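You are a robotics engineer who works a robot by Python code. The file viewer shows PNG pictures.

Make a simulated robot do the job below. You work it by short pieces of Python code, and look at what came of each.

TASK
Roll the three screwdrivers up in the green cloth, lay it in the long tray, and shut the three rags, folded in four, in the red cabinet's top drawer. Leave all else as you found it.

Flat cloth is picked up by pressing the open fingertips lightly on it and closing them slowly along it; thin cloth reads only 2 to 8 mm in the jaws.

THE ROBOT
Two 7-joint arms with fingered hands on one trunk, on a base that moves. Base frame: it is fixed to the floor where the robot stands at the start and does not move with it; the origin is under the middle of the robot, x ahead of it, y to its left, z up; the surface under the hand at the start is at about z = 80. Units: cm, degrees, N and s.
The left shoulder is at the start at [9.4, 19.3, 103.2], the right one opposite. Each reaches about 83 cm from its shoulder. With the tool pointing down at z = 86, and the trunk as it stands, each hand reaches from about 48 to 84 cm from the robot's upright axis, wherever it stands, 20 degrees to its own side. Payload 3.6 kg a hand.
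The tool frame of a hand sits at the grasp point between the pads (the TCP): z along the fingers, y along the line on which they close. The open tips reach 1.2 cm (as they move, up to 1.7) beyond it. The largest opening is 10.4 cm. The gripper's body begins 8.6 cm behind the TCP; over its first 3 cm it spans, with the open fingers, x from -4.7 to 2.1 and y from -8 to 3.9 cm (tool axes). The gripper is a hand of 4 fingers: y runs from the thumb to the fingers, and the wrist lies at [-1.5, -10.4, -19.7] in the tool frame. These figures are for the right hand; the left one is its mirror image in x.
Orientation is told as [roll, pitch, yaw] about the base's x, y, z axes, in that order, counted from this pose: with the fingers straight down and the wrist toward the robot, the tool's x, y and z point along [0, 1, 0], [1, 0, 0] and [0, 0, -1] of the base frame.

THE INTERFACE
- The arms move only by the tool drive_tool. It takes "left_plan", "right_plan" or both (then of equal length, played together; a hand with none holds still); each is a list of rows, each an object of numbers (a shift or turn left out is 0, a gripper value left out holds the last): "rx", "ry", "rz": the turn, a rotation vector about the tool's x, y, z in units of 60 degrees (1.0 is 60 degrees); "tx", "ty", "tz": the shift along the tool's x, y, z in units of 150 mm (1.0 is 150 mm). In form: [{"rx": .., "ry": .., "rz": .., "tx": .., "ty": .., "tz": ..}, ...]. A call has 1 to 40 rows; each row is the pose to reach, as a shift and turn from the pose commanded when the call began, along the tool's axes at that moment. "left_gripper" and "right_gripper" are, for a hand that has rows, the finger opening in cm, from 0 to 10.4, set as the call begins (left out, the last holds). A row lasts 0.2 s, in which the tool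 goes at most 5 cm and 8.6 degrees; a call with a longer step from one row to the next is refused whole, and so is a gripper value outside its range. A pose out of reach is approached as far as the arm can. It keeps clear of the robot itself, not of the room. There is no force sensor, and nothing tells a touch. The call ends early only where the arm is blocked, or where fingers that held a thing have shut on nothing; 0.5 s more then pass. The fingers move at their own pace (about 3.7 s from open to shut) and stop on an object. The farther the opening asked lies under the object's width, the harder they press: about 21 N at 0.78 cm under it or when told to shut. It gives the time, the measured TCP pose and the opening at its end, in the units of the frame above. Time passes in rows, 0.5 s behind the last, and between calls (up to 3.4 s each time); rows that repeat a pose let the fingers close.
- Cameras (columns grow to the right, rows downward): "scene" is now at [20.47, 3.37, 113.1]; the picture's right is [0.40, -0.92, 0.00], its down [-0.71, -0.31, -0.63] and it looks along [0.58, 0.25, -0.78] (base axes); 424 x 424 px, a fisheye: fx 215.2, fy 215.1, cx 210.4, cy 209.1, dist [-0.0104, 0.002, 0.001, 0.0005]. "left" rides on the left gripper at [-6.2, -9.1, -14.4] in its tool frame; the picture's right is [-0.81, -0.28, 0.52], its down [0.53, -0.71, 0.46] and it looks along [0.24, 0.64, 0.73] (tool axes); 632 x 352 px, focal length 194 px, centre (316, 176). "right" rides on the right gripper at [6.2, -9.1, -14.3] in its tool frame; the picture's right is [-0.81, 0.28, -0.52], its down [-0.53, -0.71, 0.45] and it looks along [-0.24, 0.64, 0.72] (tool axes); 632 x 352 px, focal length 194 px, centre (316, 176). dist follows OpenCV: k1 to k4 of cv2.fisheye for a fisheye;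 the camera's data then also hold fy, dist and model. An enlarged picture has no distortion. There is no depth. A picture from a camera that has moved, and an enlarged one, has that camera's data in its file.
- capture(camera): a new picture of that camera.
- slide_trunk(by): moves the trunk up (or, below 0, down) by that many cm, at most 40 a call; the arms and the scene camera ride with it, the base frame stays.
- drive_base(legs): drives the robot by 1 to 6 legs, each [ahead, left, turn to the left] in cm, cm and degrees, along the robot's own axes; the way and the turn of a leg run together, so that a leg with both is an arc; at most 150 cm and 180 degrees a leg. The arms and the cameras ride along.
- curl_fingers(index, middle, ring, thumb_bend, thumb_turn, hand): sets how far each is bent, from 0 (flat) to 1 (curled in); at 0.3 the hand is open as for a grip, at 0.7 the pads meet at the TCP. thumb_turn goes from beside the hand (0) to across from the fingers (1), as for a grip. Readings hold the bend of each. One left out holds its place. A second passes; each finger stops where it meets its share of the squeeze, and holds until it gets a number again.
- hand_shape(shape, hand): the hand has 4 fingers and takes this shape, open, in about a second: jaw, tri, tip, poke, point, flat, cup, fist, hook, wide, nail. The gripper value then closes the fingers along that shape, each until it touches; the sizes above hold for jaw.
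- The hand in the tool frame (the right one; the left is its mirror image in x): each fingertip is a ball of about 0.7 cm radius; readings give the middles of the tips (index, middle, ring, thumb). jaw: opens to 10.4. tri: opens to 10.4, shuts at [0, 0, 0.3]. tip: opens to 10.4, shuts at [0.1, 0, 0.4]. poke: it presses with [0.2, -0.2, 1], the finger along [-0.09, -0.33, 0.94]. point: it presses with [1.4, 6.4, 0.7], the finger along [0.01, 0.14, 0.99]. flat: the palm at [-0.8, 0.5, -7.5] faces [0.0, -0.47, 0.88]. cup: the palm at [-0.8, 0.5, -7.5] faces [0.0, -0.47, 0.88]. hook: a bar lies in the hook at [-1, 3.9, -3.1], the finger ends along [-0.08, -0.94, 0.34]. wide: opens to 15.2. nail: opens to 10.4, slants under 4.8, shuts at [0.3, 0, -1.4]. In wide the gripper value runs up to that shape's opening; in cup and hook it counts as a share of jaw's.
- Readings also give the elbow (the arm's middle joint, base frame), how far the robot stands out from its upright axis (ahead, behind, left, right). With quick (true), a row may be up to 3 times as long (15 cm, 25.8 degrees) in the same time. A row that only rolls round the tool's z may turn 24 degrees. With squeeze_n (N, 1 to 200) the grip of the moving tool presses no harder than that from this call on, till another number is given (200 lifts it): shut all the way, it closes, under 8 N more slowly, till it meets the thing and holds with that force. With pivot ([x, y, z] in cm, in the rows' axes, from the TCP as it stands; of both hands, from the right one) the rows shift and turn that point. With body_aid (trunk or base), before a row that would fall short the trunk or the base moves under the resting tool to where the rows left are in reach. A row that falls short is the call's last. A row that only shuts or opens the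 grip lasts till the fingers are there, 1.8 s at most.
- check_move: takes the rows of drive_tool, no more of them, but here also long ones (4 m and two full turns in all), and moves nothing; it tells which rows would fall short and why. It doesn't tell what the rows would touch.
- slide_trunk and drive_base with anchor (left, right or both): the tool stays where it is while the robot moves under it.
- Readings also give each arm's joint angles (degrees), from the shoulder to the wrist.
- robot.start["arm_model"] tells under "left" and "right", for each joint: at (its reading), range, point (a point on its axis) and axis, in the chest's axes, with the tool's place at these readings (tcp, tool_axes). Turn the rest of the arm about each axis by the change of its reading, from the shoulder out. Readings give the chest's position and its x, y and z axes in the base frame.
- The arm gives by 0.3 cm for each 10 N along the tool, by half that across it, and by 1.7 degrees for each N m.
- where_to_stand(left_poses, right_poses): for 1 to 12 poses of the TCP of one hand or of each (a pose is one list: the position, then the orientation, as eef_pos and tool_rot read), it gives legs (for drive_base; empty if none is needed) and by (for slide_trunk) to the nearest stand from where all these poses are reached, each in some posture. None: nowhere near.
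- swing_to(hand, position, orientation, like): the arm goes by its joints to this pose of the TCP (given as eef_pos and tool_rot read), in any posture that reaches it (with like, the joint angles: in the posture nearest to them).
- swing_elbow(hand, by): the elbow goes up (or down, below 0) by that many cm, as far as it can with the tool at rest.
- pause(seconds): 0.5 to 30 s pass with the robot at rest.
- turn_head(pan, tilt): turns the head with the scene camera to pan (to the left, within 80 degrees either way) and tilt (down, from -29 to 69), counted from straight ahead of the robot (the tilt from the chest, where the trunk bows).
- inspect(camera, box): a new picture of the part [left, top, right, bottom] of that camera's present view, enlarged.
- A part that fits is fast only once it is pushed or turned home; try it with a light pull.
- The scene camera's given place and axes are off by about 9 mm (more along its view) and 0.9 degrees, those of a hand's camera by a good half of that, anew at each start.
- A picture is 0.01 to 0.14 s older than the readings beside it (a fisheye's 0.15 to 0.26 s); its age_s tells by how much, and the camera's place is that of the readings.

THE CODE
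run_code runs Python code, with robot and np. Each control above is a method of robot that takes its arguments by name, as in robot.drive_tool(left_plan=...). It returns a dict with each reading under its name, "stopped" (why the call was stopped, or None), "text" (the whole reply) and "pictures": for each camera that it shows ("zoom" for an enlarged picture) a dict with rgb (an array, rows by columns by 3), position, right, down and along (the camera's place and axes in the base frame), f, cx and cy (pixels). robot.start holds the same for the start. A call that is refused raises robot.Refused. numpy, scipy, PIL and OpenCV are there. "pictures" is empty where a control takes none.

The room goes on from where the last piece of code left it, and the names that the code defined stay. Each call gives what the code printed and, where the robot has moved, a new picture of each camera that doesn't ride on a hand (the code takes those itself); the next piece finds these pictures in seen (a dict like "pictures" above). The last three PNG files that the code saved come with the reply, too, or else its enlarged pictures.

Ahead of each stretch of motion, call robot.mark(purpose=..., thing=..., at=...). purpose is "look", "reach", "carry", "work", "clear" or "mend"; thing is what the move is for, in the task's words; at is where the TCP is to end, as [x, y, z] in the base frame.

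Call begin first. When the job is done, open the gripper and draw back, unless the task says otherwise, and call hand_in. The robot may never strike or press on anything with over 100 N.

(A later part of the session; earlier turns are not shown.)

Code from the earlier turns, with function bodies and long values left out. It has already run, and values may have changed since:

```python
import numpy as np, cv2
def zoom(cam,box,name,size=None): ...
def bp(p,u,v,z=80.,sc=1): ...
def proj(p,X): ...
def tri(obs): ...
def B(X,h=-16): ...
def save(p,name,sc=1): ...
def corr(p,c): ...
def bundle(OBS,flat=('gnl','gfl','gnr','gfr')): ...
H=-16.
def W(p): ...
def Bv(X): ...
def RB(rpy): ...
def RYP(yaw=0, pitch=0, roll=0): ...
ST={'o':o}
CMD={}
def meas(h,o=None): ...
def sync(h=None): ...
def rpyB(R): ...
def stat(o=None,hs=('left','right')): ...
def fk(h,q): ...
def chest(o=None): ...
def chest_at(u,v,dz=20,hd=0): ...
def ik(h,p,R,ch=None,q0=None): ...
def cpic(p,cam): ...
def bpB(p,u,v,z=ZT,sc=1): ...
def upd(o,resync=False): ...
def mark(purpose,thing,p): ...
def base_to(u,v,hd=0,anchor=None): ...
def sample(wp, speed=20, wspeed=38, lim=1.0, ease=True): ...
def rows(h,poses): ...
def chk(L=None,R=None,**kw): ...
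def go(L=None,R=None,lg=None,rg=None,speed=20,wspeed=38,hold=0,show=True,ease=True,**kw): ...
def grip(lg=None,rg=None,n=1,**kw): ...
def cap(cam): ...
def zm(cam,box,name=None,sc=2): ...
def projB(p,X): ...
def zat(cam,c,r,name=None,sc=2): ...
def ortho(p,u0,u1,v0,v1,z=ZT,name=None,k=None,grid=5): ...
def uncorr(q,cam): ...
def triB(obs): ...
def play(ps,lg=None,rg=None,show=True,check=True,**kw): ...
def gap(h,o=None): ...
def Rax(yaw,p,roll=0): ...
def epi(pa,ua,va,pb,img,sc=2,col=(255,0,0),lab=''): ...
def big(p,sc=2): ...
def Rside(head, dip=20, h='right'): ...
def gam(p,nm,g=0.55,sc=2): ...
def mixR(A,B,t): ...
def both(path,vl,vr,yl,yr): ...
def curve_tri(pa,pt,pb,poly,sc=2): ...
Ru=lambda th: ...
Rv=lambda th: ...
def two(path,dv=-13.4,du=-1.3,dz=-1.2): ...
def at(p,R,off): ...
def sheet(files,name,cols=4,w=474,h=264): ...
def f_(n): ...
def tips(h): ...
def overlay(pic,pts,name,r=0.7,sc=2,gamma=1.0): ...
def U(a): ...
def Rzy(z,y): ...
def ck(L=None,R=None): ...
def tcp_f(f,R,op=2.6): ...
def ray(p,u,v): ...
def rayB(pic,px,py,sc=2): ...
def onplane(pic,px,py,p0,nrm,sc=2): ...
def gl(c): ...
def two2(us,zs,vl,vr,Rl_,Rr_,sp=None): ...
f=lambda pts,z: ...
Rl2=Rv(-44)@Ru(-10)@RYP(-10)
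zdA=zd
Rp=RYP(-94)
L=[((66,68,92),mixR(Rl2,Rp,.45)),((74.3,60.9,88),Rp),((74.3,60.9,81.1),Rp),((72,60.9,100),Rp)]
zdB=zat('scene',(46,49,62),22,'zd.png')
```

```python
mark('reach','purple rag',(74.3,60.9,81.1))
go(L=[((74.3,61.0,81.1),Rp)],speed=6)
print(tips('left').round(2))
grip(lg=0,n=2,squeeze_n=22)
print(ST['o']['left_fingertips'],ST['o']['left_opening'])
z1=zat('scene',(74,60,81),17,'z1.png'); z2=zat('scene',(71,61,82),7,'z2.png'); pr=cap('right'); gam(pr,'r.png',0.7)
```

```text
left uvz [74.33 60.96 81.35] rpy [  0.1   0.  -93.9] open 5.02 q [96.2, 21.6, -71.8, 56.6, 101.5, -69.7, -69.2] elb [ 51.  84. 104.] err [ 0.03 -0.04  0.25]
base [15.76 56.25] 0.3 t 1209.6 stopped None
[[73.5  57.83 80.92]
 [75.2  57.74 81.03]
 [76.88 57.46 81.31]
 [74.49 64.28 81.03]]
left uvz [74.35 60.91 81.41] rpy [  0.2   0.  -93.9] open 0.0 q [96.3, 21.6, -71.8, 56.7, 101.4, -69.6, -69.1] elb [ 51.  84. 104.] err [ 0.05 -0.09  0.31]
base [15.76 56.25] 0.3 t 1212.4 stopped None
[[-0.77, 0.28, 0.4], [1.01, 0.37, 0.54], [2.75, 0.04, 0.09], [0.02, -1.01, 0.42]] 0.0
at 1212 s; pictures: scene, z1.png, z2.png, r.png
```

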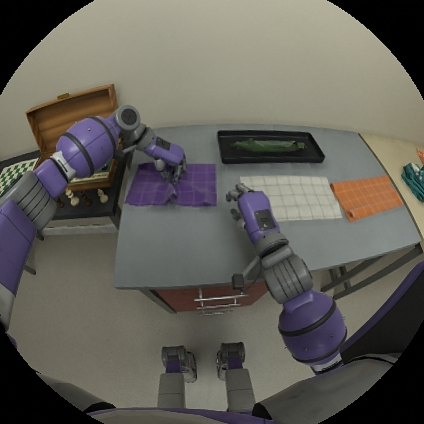

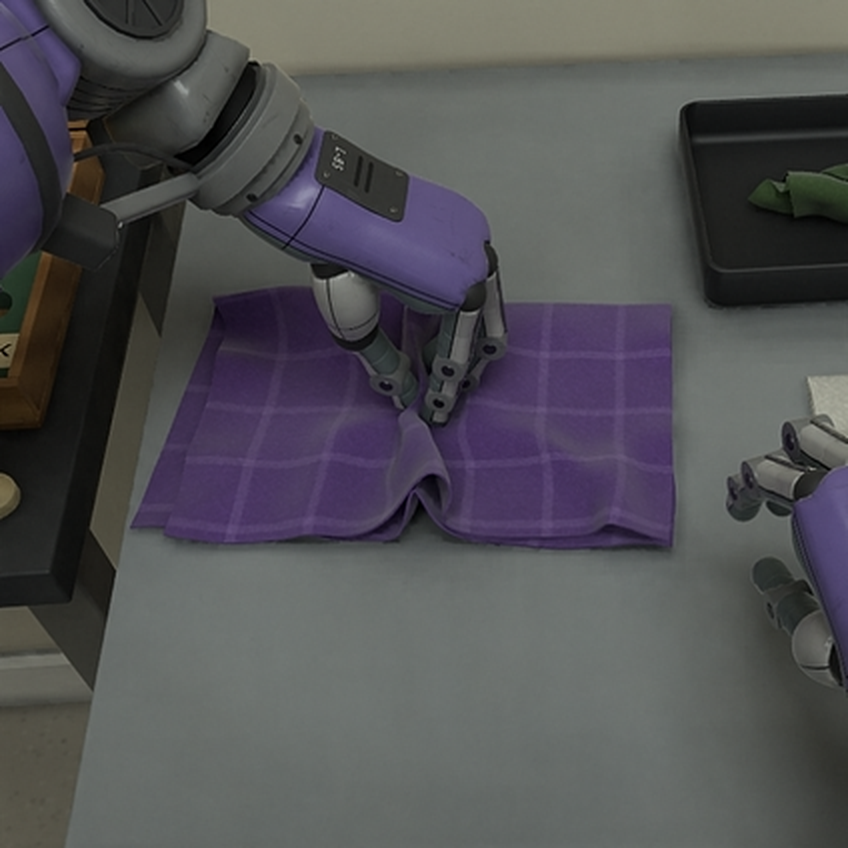

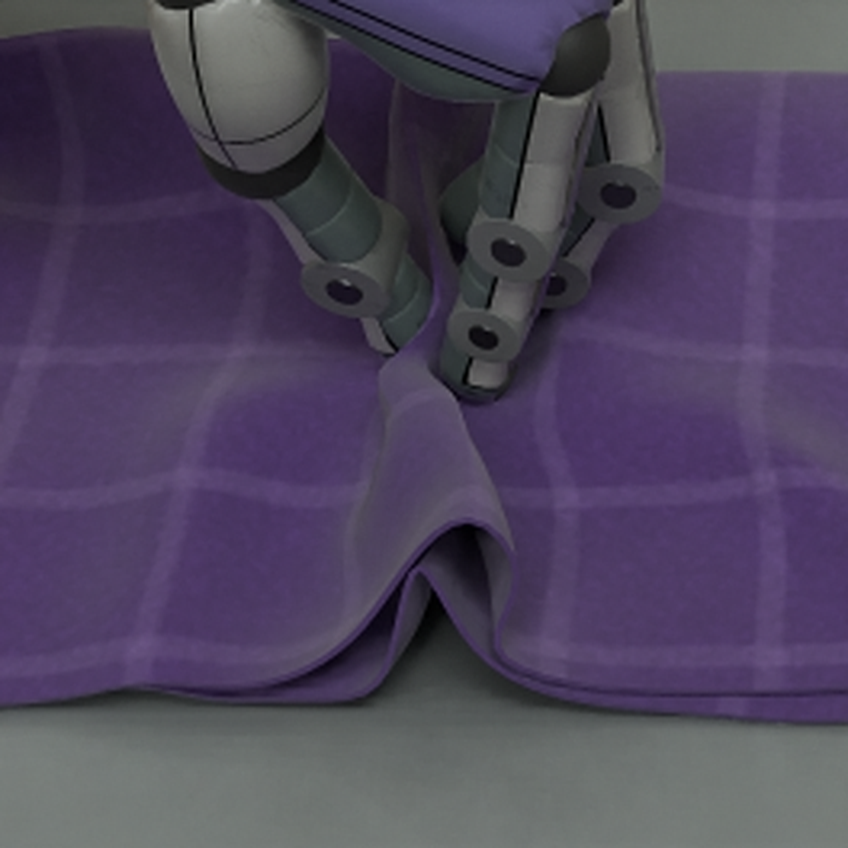

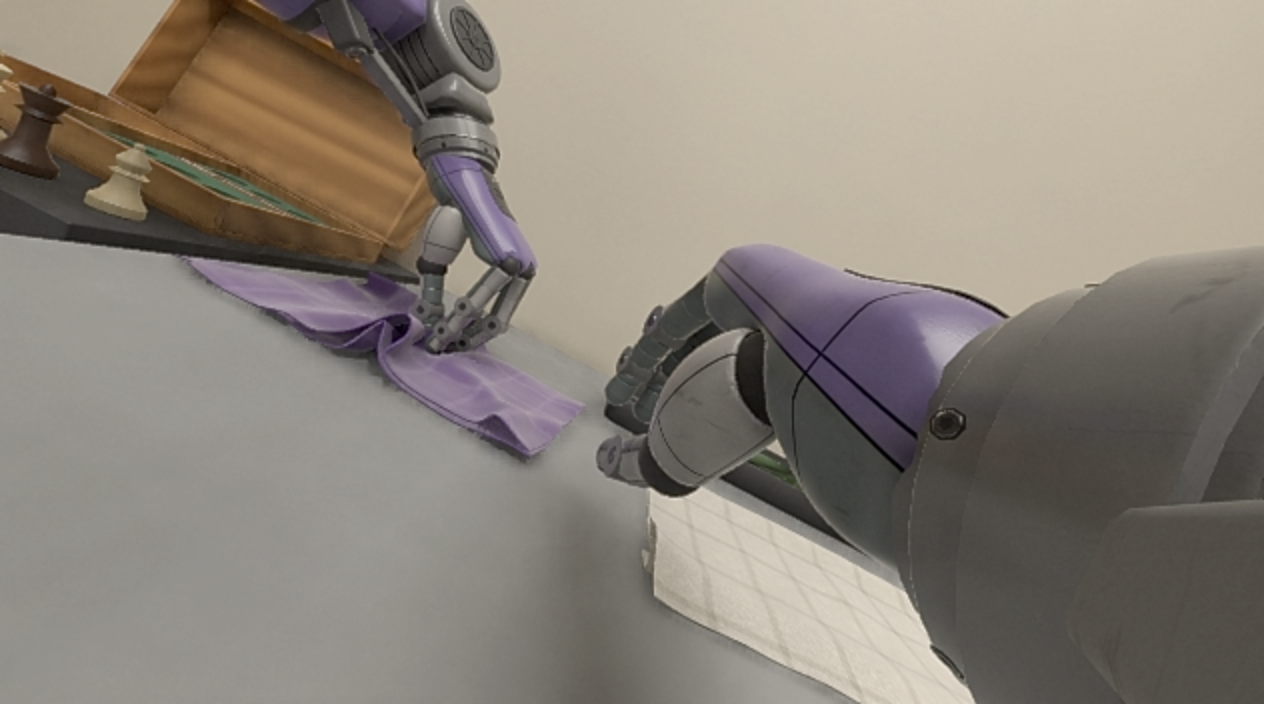

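```python
mark('work','purple rag',(72,61,97))
go(L=[((74.0,61,88),Rp)],speed=6)
print(ST['o']['left_fingertips'],ST['o']['left_opening'])
z1=zat('scene',(72,60,84),14,'z1.png'); pr=cap('right'); gam(pr,'r.png',0.7)
```

```text
left uvz [73.96 61.   88.03] rpy [  0.1   0.1 -93.9] open 0.0 q [101.5, 24.9, -71.1, 64.3, 102.6, -73.7, -61.7] elb [ 51.  86. 107.] err [-0.04 -0.    0.03]
base [15.76 56.25] 0.3 t 1214.2 stopped None
[[-0.77, 0.28, 0.4], [1.01, 0.37, 0.54], [2.75, 0.04, 0.09], [0.06, -0.9, 0.34]] 0.0
at 1215 s; pictures: scene, z1.png, r.png
```

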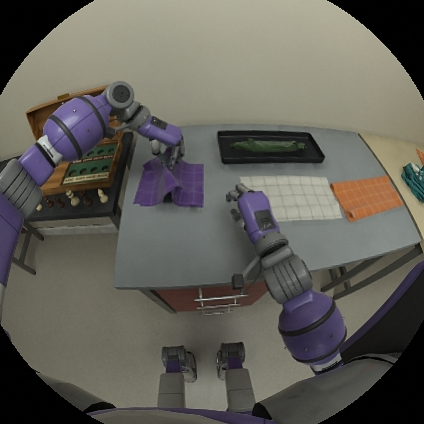

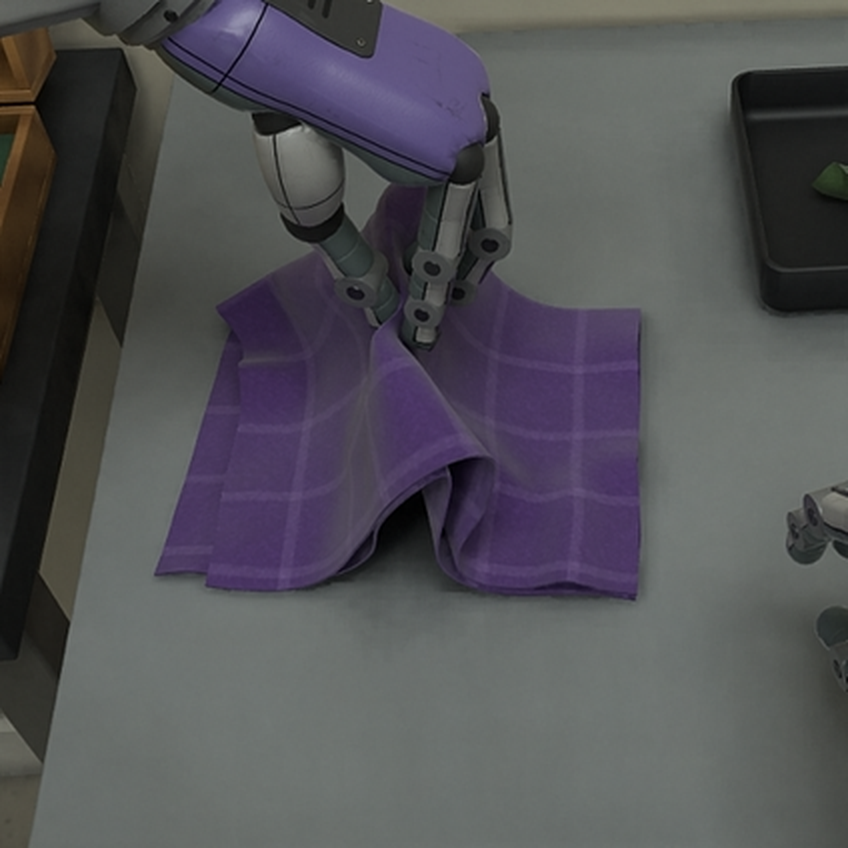

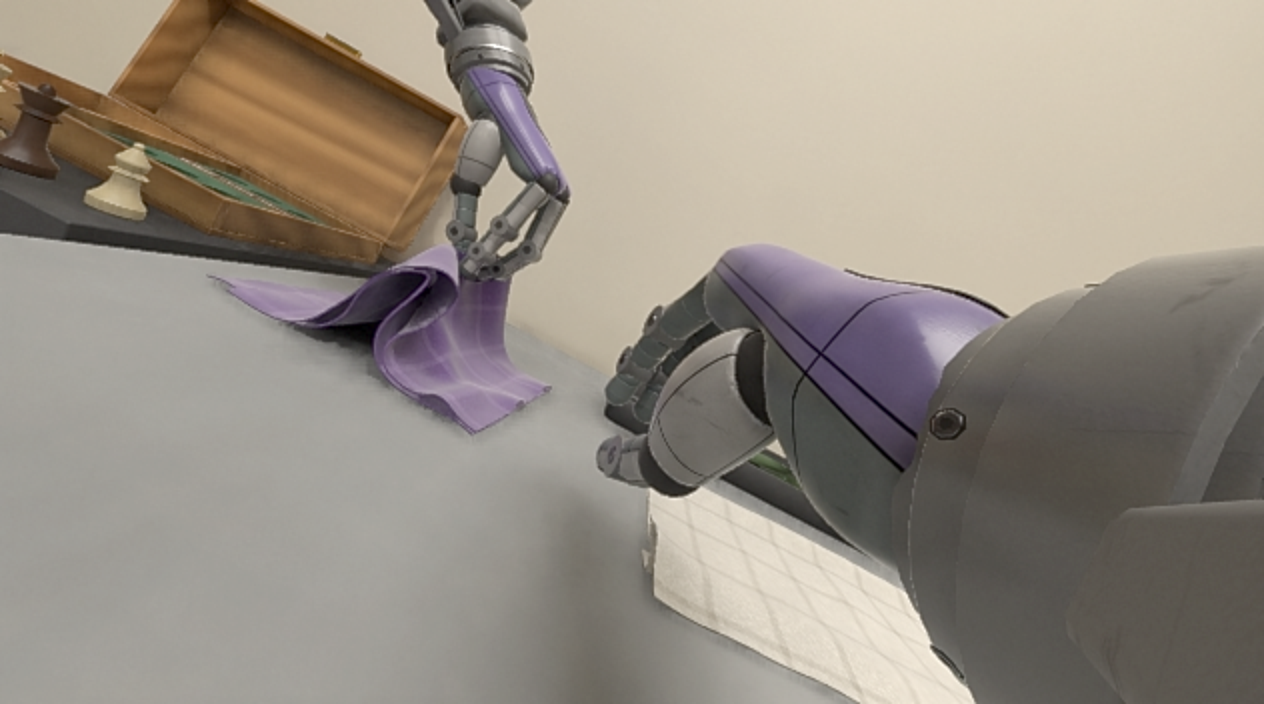

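```python
go(L=[((72,61,93),Rp),((68,61,99),Rp)],speed=8)
print(ST['o']['left_fingertips'],ST['o']['left_opening'])
z1=zat('scene',(68,60,91),14,'z1.png'); pr=cap('right'); gam(pr,'r.png',0.7); pl=cap('left'); gam(pl,'l.png',0.7)
```

```text
left uvz [67.98 61.05 99.06] rpy [  0.1   0.1 -93.8] open 0.0 q [109.0, 34.3, -68.0, 87.1, 105.6, -78.4, -43.2] elb [ 50.  91. 112.] err [-0.02  0.05  0.06]
base [15.76 56.25] 0.3 t 1216.7 stopped None
[[-0.77, 0.28, 0.4], [1.01, 0.37, 0.54], [2.75, 0.04, 0.09], [0.06, -0.9, 0.34]] 0.0
at 1218 s; pictures: scene, z1.png, r.png, l.png
```

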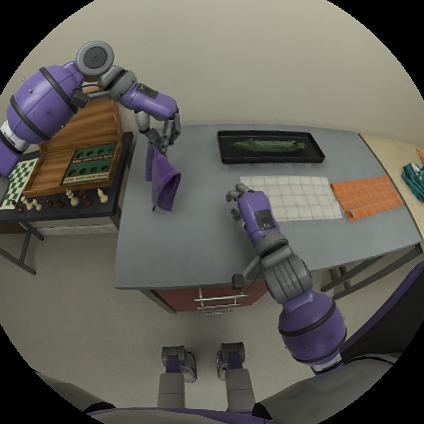

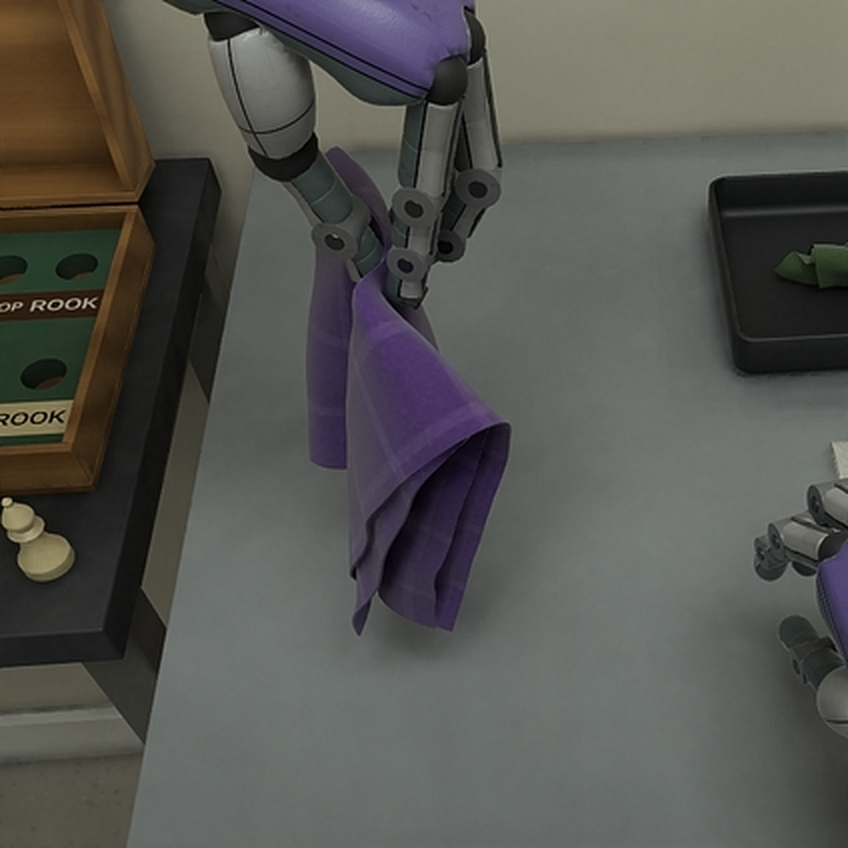

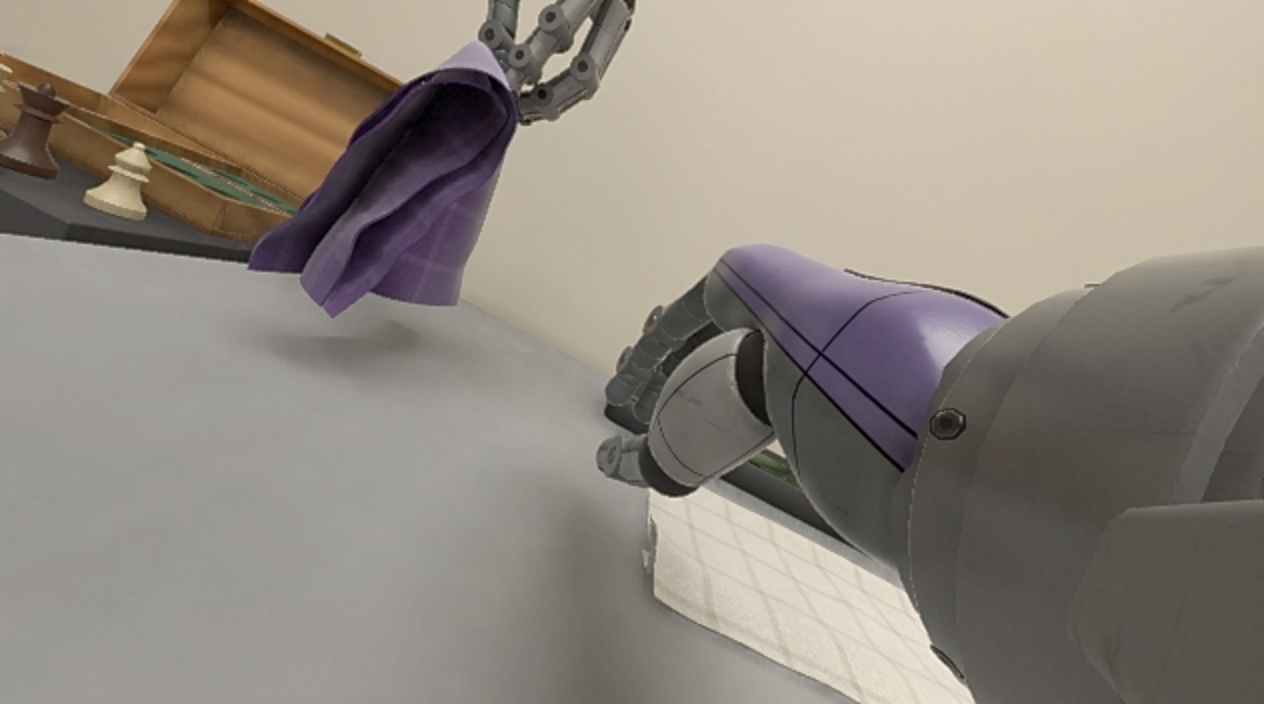

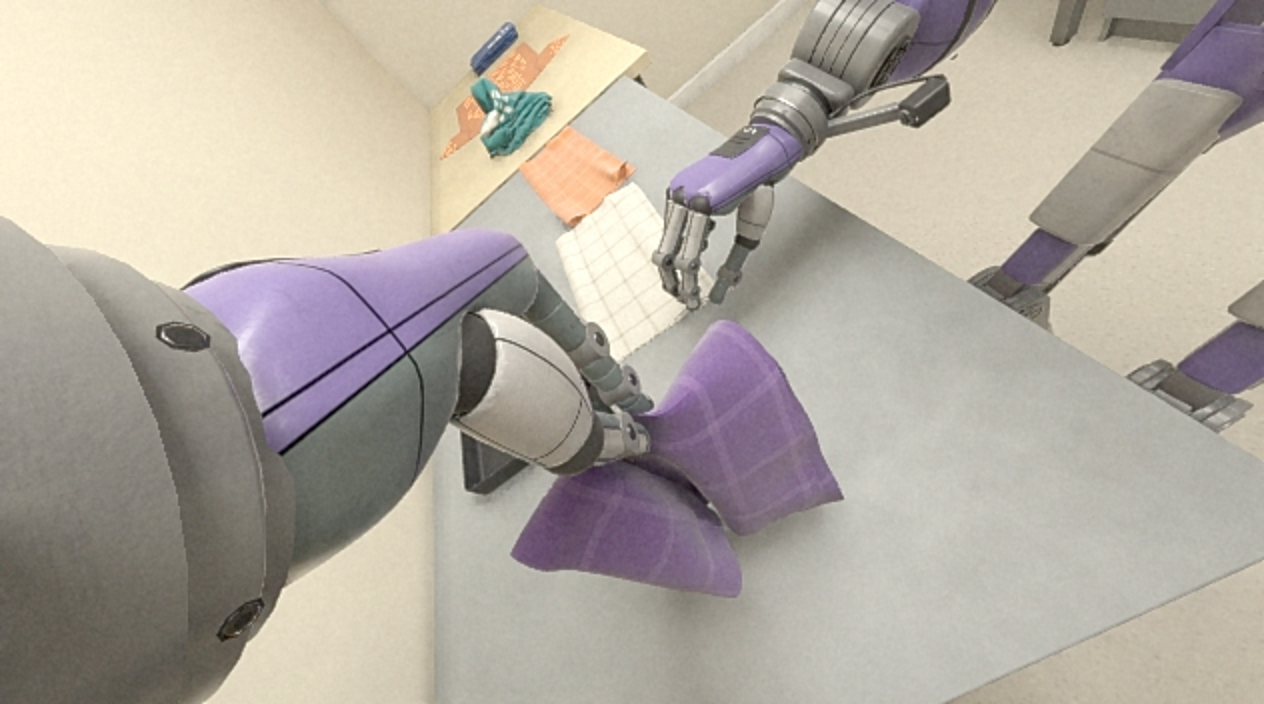

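```python
def bnow():
    b=ST['o']['robot x, y, heading']; p=Bv([b[0],b[1],0]); return p[0],p[1],b[2]-H
def Rz_(a): 
    a=np.radians(a); return np.array([[np.cos(a),-np.sin(a),0],[np.sin(a),np.cos(a),0],[0,0,1]])
def rel(base,wps):
    u0,v0,h0=bnow(); u1,v1=base[:2]; h1=base[2] if len(base)>2 else 0
    Q=Rz_(h0-h1)
    return [(np.array([u0,v0,0])+Q@(np.array(p,float)-np.array([u1,v1,0])),Q@R) for p,R,*_ in wps]
def ckb(base,L=None,R=None): 
    print(base,end=' '); ck(L=rel(base,L) if L else None,R=rel(base,R) if R else None)
print(bnow())
Rh=Rv(-58)@RYP(0)
for b in ((-12,66),(-12,74),(-16,66),(-20,62),(-8,76)):
    ckb(b,R=[((30,48.5,85),Rh),((37,48.5,65),Rh),((44.8,48.5,61),Rh),((16,48.5,61),Rh)])
```

```text
(np.float64(15.755225275730108), np.float64(56.251829094803625), 0.3000000000000007)
(-12, 66) 32 rows: every row is in reach
(-12, 74) 34 rows: every row is in reach
(-16, 66) 32 rows: right hand would fall short: row 18, 19, 20, 21, 22 (row 18: the arm is stretched; short by 1.1 cm and 0.0 degrees; another posture of the arm reaches the last pose; with body_aid the robot looks for a place from which the rows are in reach)
(-20, 62) 32 rows: right hand would fall short: row 17, 18, 19, 20, 21, 22, 23, 24, 25 (row 17: the arm is stretched; short by 2.1 cm and 0.0 degrees; another posture of the arm reaches the last pose; with body_aid the robot looks for a place from which the rows are in reach)
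(-8, 76) 35 rows: every row is in reach
at 1218 s; pictures: scene
```

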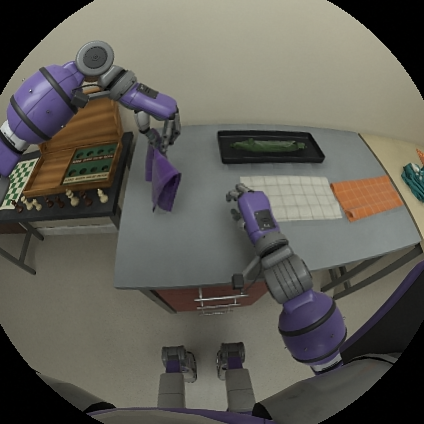

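```python
for px in ((1060,45),(1110,38),(1200,45)): print(bpB(pl,*px,0,2).round(0))
for b in ((-12,62),(-11,58)):
    ckb(b,R=[((30,48.5,85),Rh),((37,48.5,65),Rh),((44.8,48.5,61),Rh),((16,48.5,61),Rh)])
```

```text
[-76. -30.   0.]
[-81. -20.   0.]
[-82.  -1.   0.]
(-12, 62) 32 rows: every row is in reach
(-11, 58) 32 rows: right hand would fall short: row 32 (row 32: the arm would meet the robot's body; short by 2.3 cm and 0.0 degrees; the last pose is in reach with the trunk moved by -15.0 cm; with body_aid the robot looks for a place from which the rows are in reach)
at 1218 s; pictures: scene
```

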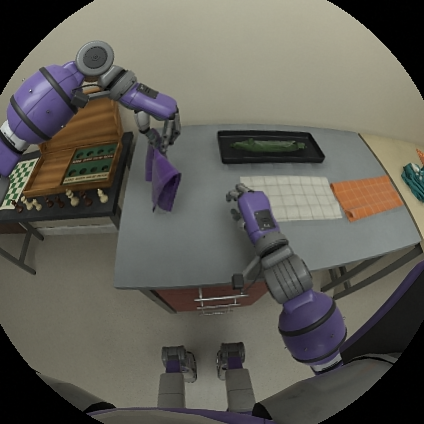

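```python
mark('reach','top drawer',(44.8,48.5,61))
base_to(-12,63)
upd(robot.hand_shape(shape='jaw',hand='right'),True)
stat(); print(ST['o']['left_fingertips'])
zdC=zat('scene',(46,49,62),22,'zd.png'); ps=cap('scene'); save(ps,'s.png',2)
```

```text
left uvz [40.22 67.73 99.03] rpy [  0.    0.1 -93.9] open 0.0 q [109.0, 34.2, -68.0, 87.1, 105.6, -78.4, -43.2] elb [ 22.  97. 112.] err [0. 0. 0.]
right uvz [33.24 52.57 86.  ] rpy [  8.  -44.6   5.4] open 10.12 q [7.7, 17.4, -16.1, 133.8, -17.4, -28.7, 32.1] elb [-13.  35.  86.] err [0. 0. 0.]
base [-12.11  63.1 ] 0.0 t 1221.6 stopped None
[[-0.77, 0.28, 0.4], [1.01, 0.37, 0.54], [2.75, 0.04, 0.09], [0.06, -0.9, 0.34]]
at 1223 s; pictures: scene, zd.png, s.png
```

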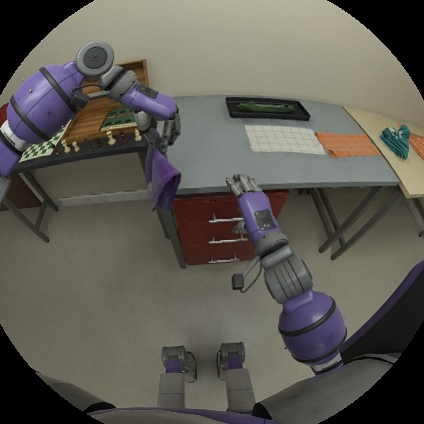

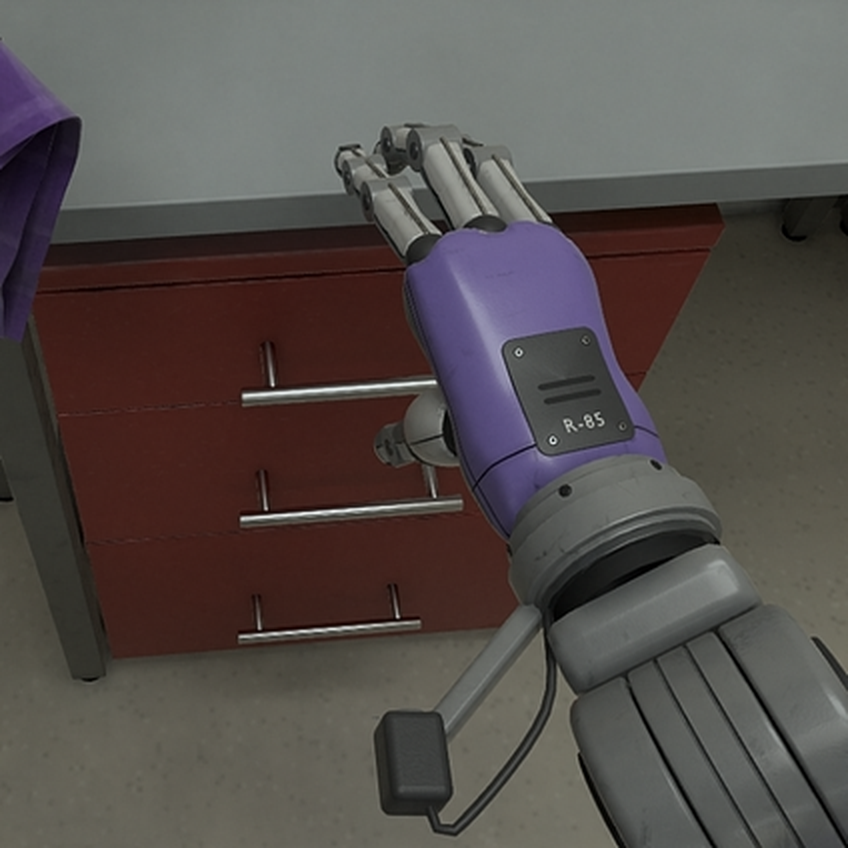

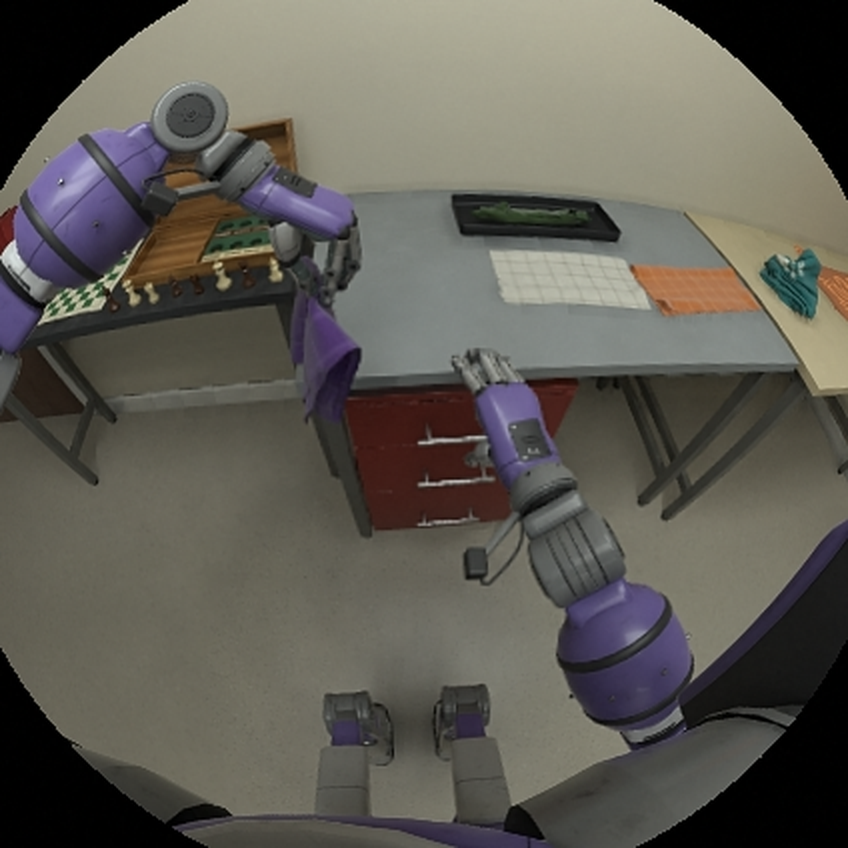

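```python
for n,a,b,c in (('barL',(254,389),(251,358),(242,398)),('postL',(281,329),(276,301),(267,346))):
    print(n,triB([(zdA,*a,2),(zdB,*b,2),(zdC,*c,2)]),triB([(zdB,*b,2),(zdC,*c,2)]))
for px in ((40,292),(700,250),(60,415),(720,203)): print(px,onplane(zdC,*px,(48,0,0),(1,0,0)).round(1))
mark('reach','top drawer',(44.8,48.5,61))
go(R=[((33,50,74),Rh),((38.5,49,64.5),Rh)],rg=3.4,speed=18)
pr=cap('right'); gam(pr,'r.png',0.7); zdD=zat('scene',(44,49,62),12,'zd.png')
```

```text
barL (array([44.49, 57.42, 60.44]), [0.03, 0.04, 0.04]) (array([44.45, 57.43, 60.5 ]), [0.03, 0.03])
postL (array([48.19, 55.51, 60.6 ]), [0.05, 0.06, 0.05]) (array([48.12, 55.52, 60.7 ]), [0.04, 0.04])
(40, 292) [48.  69.2 68.1]
(700, 250) [48.  29.6 68.6]
(60, 415) [48.  69.6 53.8]
(720, 203) [48.  29.8 73. ]
right uvz [38.57 49.06 64.55] rpy [  0.1 -58.1   0.2] open 3.42 q [31.5, 19.2, -46.4, 65.1, -114.2, -53.5, 143.3] elb [-2. 35. 85.] err [0.07 0.06 0.05]
base [-12.12  63.09] 0.0 t 1225.5 stopped None
at 1226 s; pictures: scene, r.png, zd.png
```

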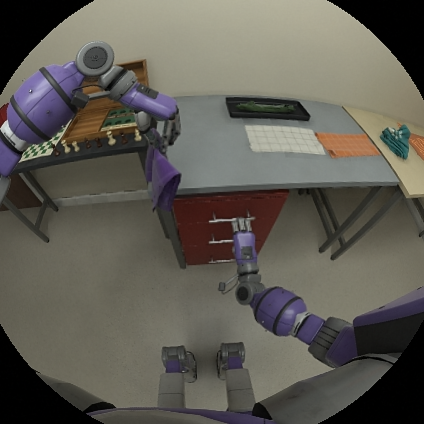

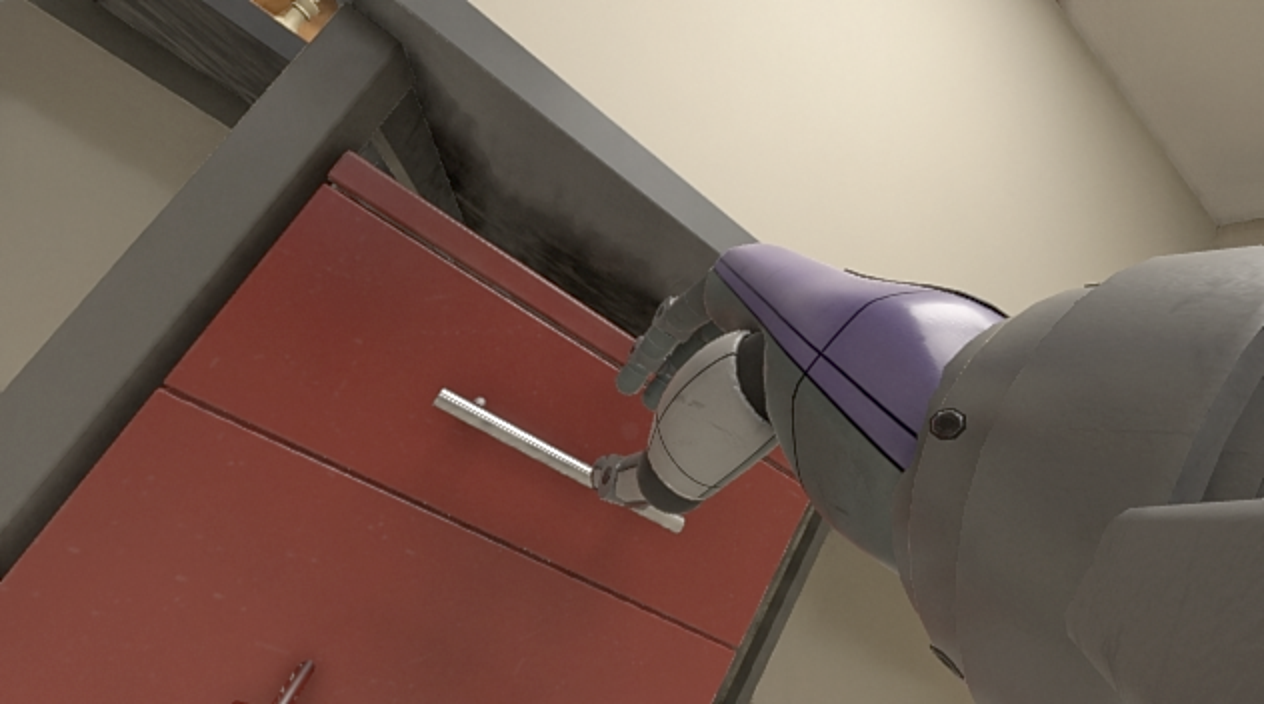

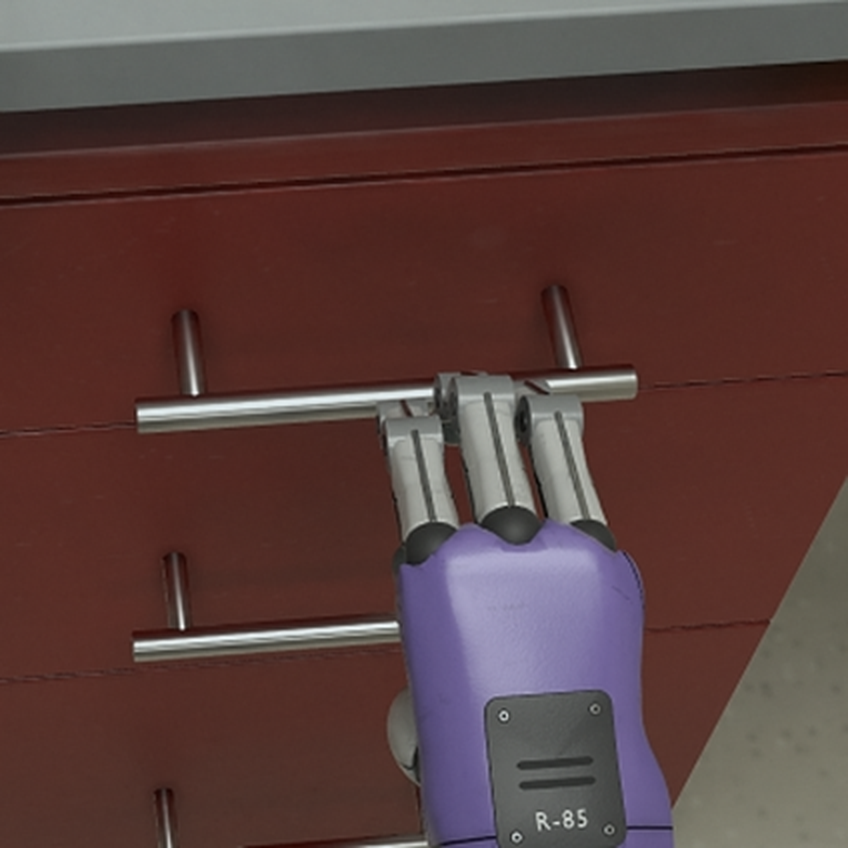

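```python
for n,a,b in (('barL',(137,417),(439,397)),('barR',(636,382),(681,524))):
    print(n,triB([(zdD,*a,2),(pr,*b,2)]))
for px in ((326,184),(163,386),(738,647),(349,151)): print(px,onplane(pr,*px,(48.1,0,0),(1,0,0)).round(1))
print(tips('right').round(1))
```

```text
barL (array([44.61, 57.44, 60.28]), [0.01, 0.01])
barR (array([44.61, 40.54, 60.51]), [0.05, 0.05])
(326, 184) [48.1 69.8 67.3]
(163, 386) [48.1 69.7 53.4]
(738, 647) [48.1 28.7 53.8]
(349, 151) [48.1 69.9 69.7]
[[40.1 49.7 66.4]
 [40.2 48.  66.4]
 [40.  46.3 66.6]
 [37.5 49.1 62.3]]
at 1226 s; pictures: none, as the robot has not moved
```

```python
pH=np.array((45.05,49.6,60.1))
mark('reach','top drawer',pH)
go(R=[(pH-4*Rh[:,2],Rh),(pH,Rh)],speed=8)
grip(rg=0,n=1,squeeze_n=30)
print(ST['o']['right_fingertips'],ST['o']['right_opening'])
mark('work','top drawer',pH-[6,0,0])
go(R=[(pH-[6,0,0],Rh)],speed=6)
print(ST['o']['right_fingertips'],ST['o']['right_opening'])
zdD=zat('scene',(40,49,62),24,'zd.png')
```

```text
right uvz [44.98 49.68 60.32] rpy [ -0.  -58.1   0.1] open 3.42 q [55.9, -0.9, -80.8, 7.3, -96.0, -67.5, 171.3] elb [10. 47. 88.] err [-0.07  0.08  0.22]
base [-12.11  63.1 ] 0.0 t 1227.8 stopped None
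right uvz [45.04 49.69 60.16] rpy [ -0.3 -57.8   0.5] open 0.23 q [55.9, -0.6, -80.7, 7.7, -96.1, -67.2, 171.0] elb [10. 47. 88.] err [-0.01  0.09  0.06]
base [-12.11  63.1 ] 0.0 t 1230.0 stopped None
[[0.48, 0.67, 0.33], [-0.98, 0.56, 0.46], [-2.74, 1.0, 0.01], [-0.03, -0.67, 0.18]] 0.23
right uvz [39.14 49.62 59.95] rpy [ -0.3 -57.7   0.5] open 0.17 q [47.4, 15.7, -79.1, 42.5, -92.0, -70.6, 152.1] elb [ 5. 38. 86.] err [ 0.09  0.02 -0.15]
base [-12.11  63.1 ] 0.0 t 1231.8 stopped None
[[0.4, 0.61, 0.28], [-1.0, 0.39, 0.37], [-2.66, 0.85, 0.03], [-0.03, -0.51, 0.17]] 0.17
at 1232 s; pictures: scene, zd.png
```

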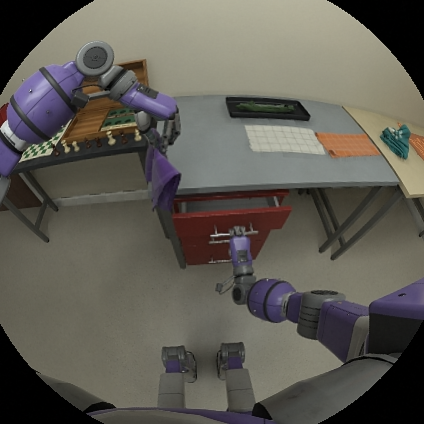

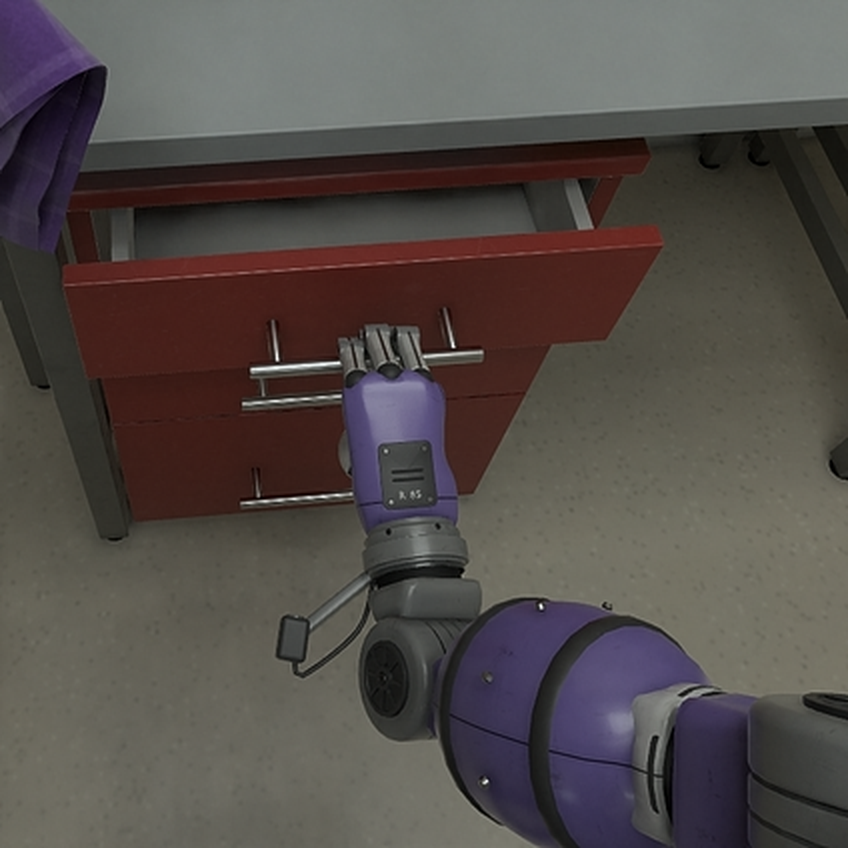

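```python
mark('work','top drawer',pH-[22,0,0])
go(R=[(pH-[22,0,0],Rh)],speed=9)
print(ST['o']['right_fingertips'],ST['o']['right_opening'])
zdD=zat('scene',(36,49,62),24,'zd.png'); pl=cap('left'); gam(pl,'l.png',0.8)
```

```text
right uvz [23.26 49.51 59.87] rpy [ -0.1 -57.9   0.3] open 0.0 q [30.7, 25.0, -80.7, 62.6, -96.5, -84.5, 142.9] elb [-4. 33. 86.] err [ 0.21 -0.09 -0.23]
base [-12.12  63.09] 0.0 t 1234.2 stopped None
[[0.58, 0.5, 0.31], [-1.26, 0.08, 0.15], [-2.66, 0.77, -0.06], [-0.03, -0.51, 0.17]] 0.0
at 1234 s; pictures: scene, zd.png, l.png
```

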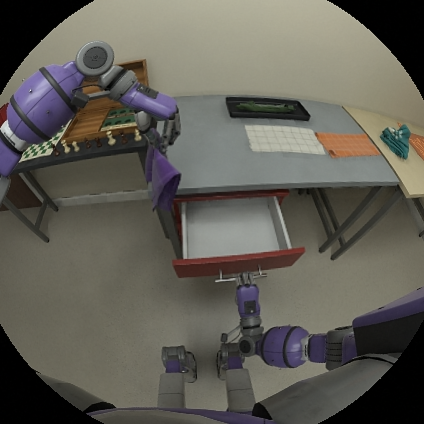

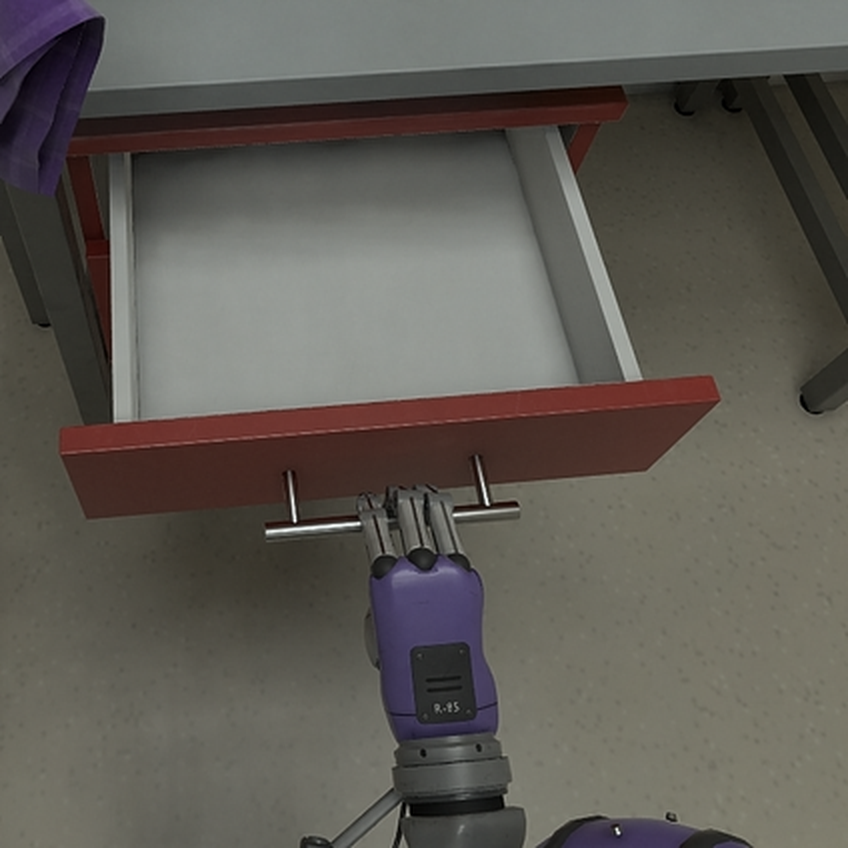

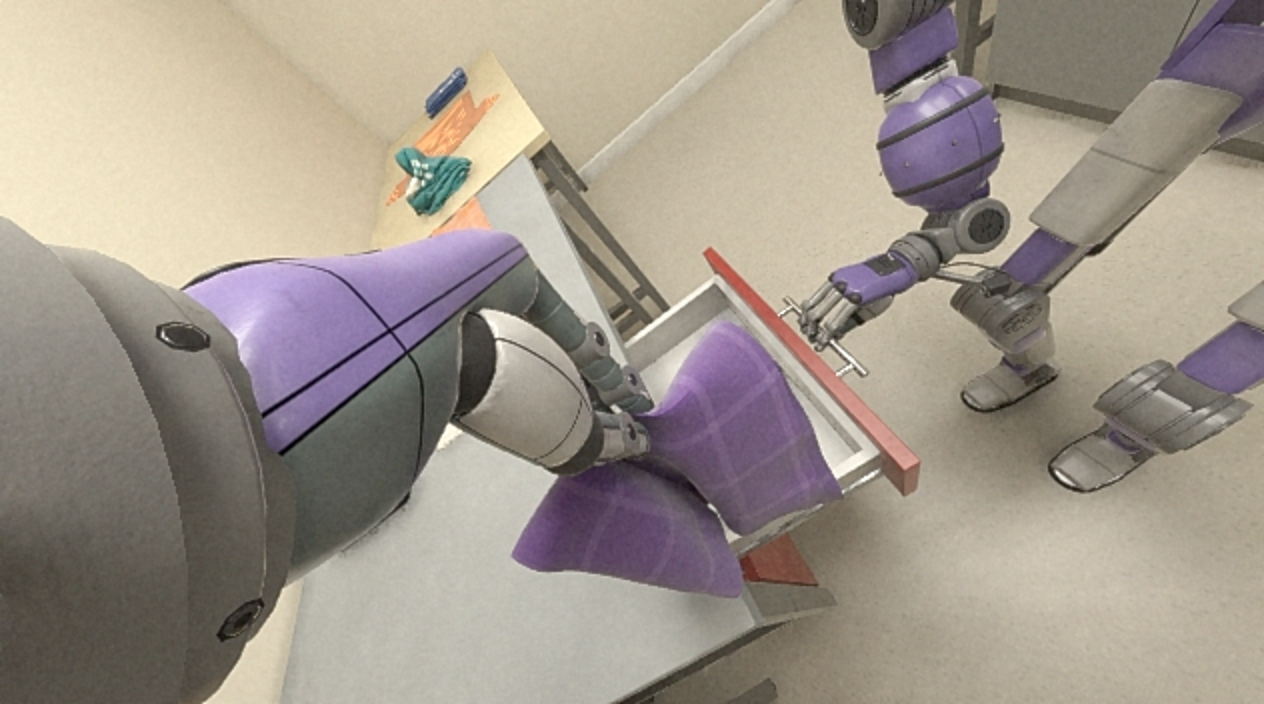

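```python
mark('work','top drawer',pH-[29,0,0])
ck(R=[(pH-[29,0,0],Rh)])
go(R=[(pH-[26,0,0],Rh)],speed=5)
e=meas('right')[0]-CMD['right'][0]; print(e.round(2),ST['o']['right_fingertips'])
if e[0]<0.45 and not ST['o']['stopped']:
    go(R=[(pH-[29,0,0],Rh)],speed=5)
print(ST['o']['right_fingertips'],ST['o']['right_opening'])
zdD=zat('scene',(33,49,62),24,'zd.png'); pl=cap('left'); gam(pl,'l.png',0.8)
```

```text
3 rows: every row is in reach
right uvz [19.27 49.49 59.86] rpy [ -0.1 -57.9   0.2] open 0.0 q [26.8, 25.6, -81.5, 63.8, -98.4, -88.2, 142.4] elb [-6. 33. 86.] err [ 0.22 -0.11 -0.24]
base [-12.11  63.1 ] 0.0 t 1235.7 stopped None
[ 0.22 -0.11 -0.24] [[0.58, 0.5, 0.31], [-1.26, 0.08, 0.15], [-2.66, 0.77, -0.06], [-0.03, -0.51, 0.17]]
right uvz [16.28 49.42 59.87] rpy [ -0.1 -57.9   0.3] open 0.0 q [24.0, 25.7, -82.2, 63.9, -99.8, -91.1, 142.3] elb [-7. 33. 86.] err [ 0.23 -0.18 -0.23]
base [-12.11  63.1 ] 0.0 t 1236.9 stopped None
[[0.6, 0.38, 0.3], [-0.93, 0.07, 0.19], [-2.83, 0.72, -0.06], [-0.03, -0.51, 0.17]] 0.0
at 1237 s; pictures: scene, zd.png, l.png
```

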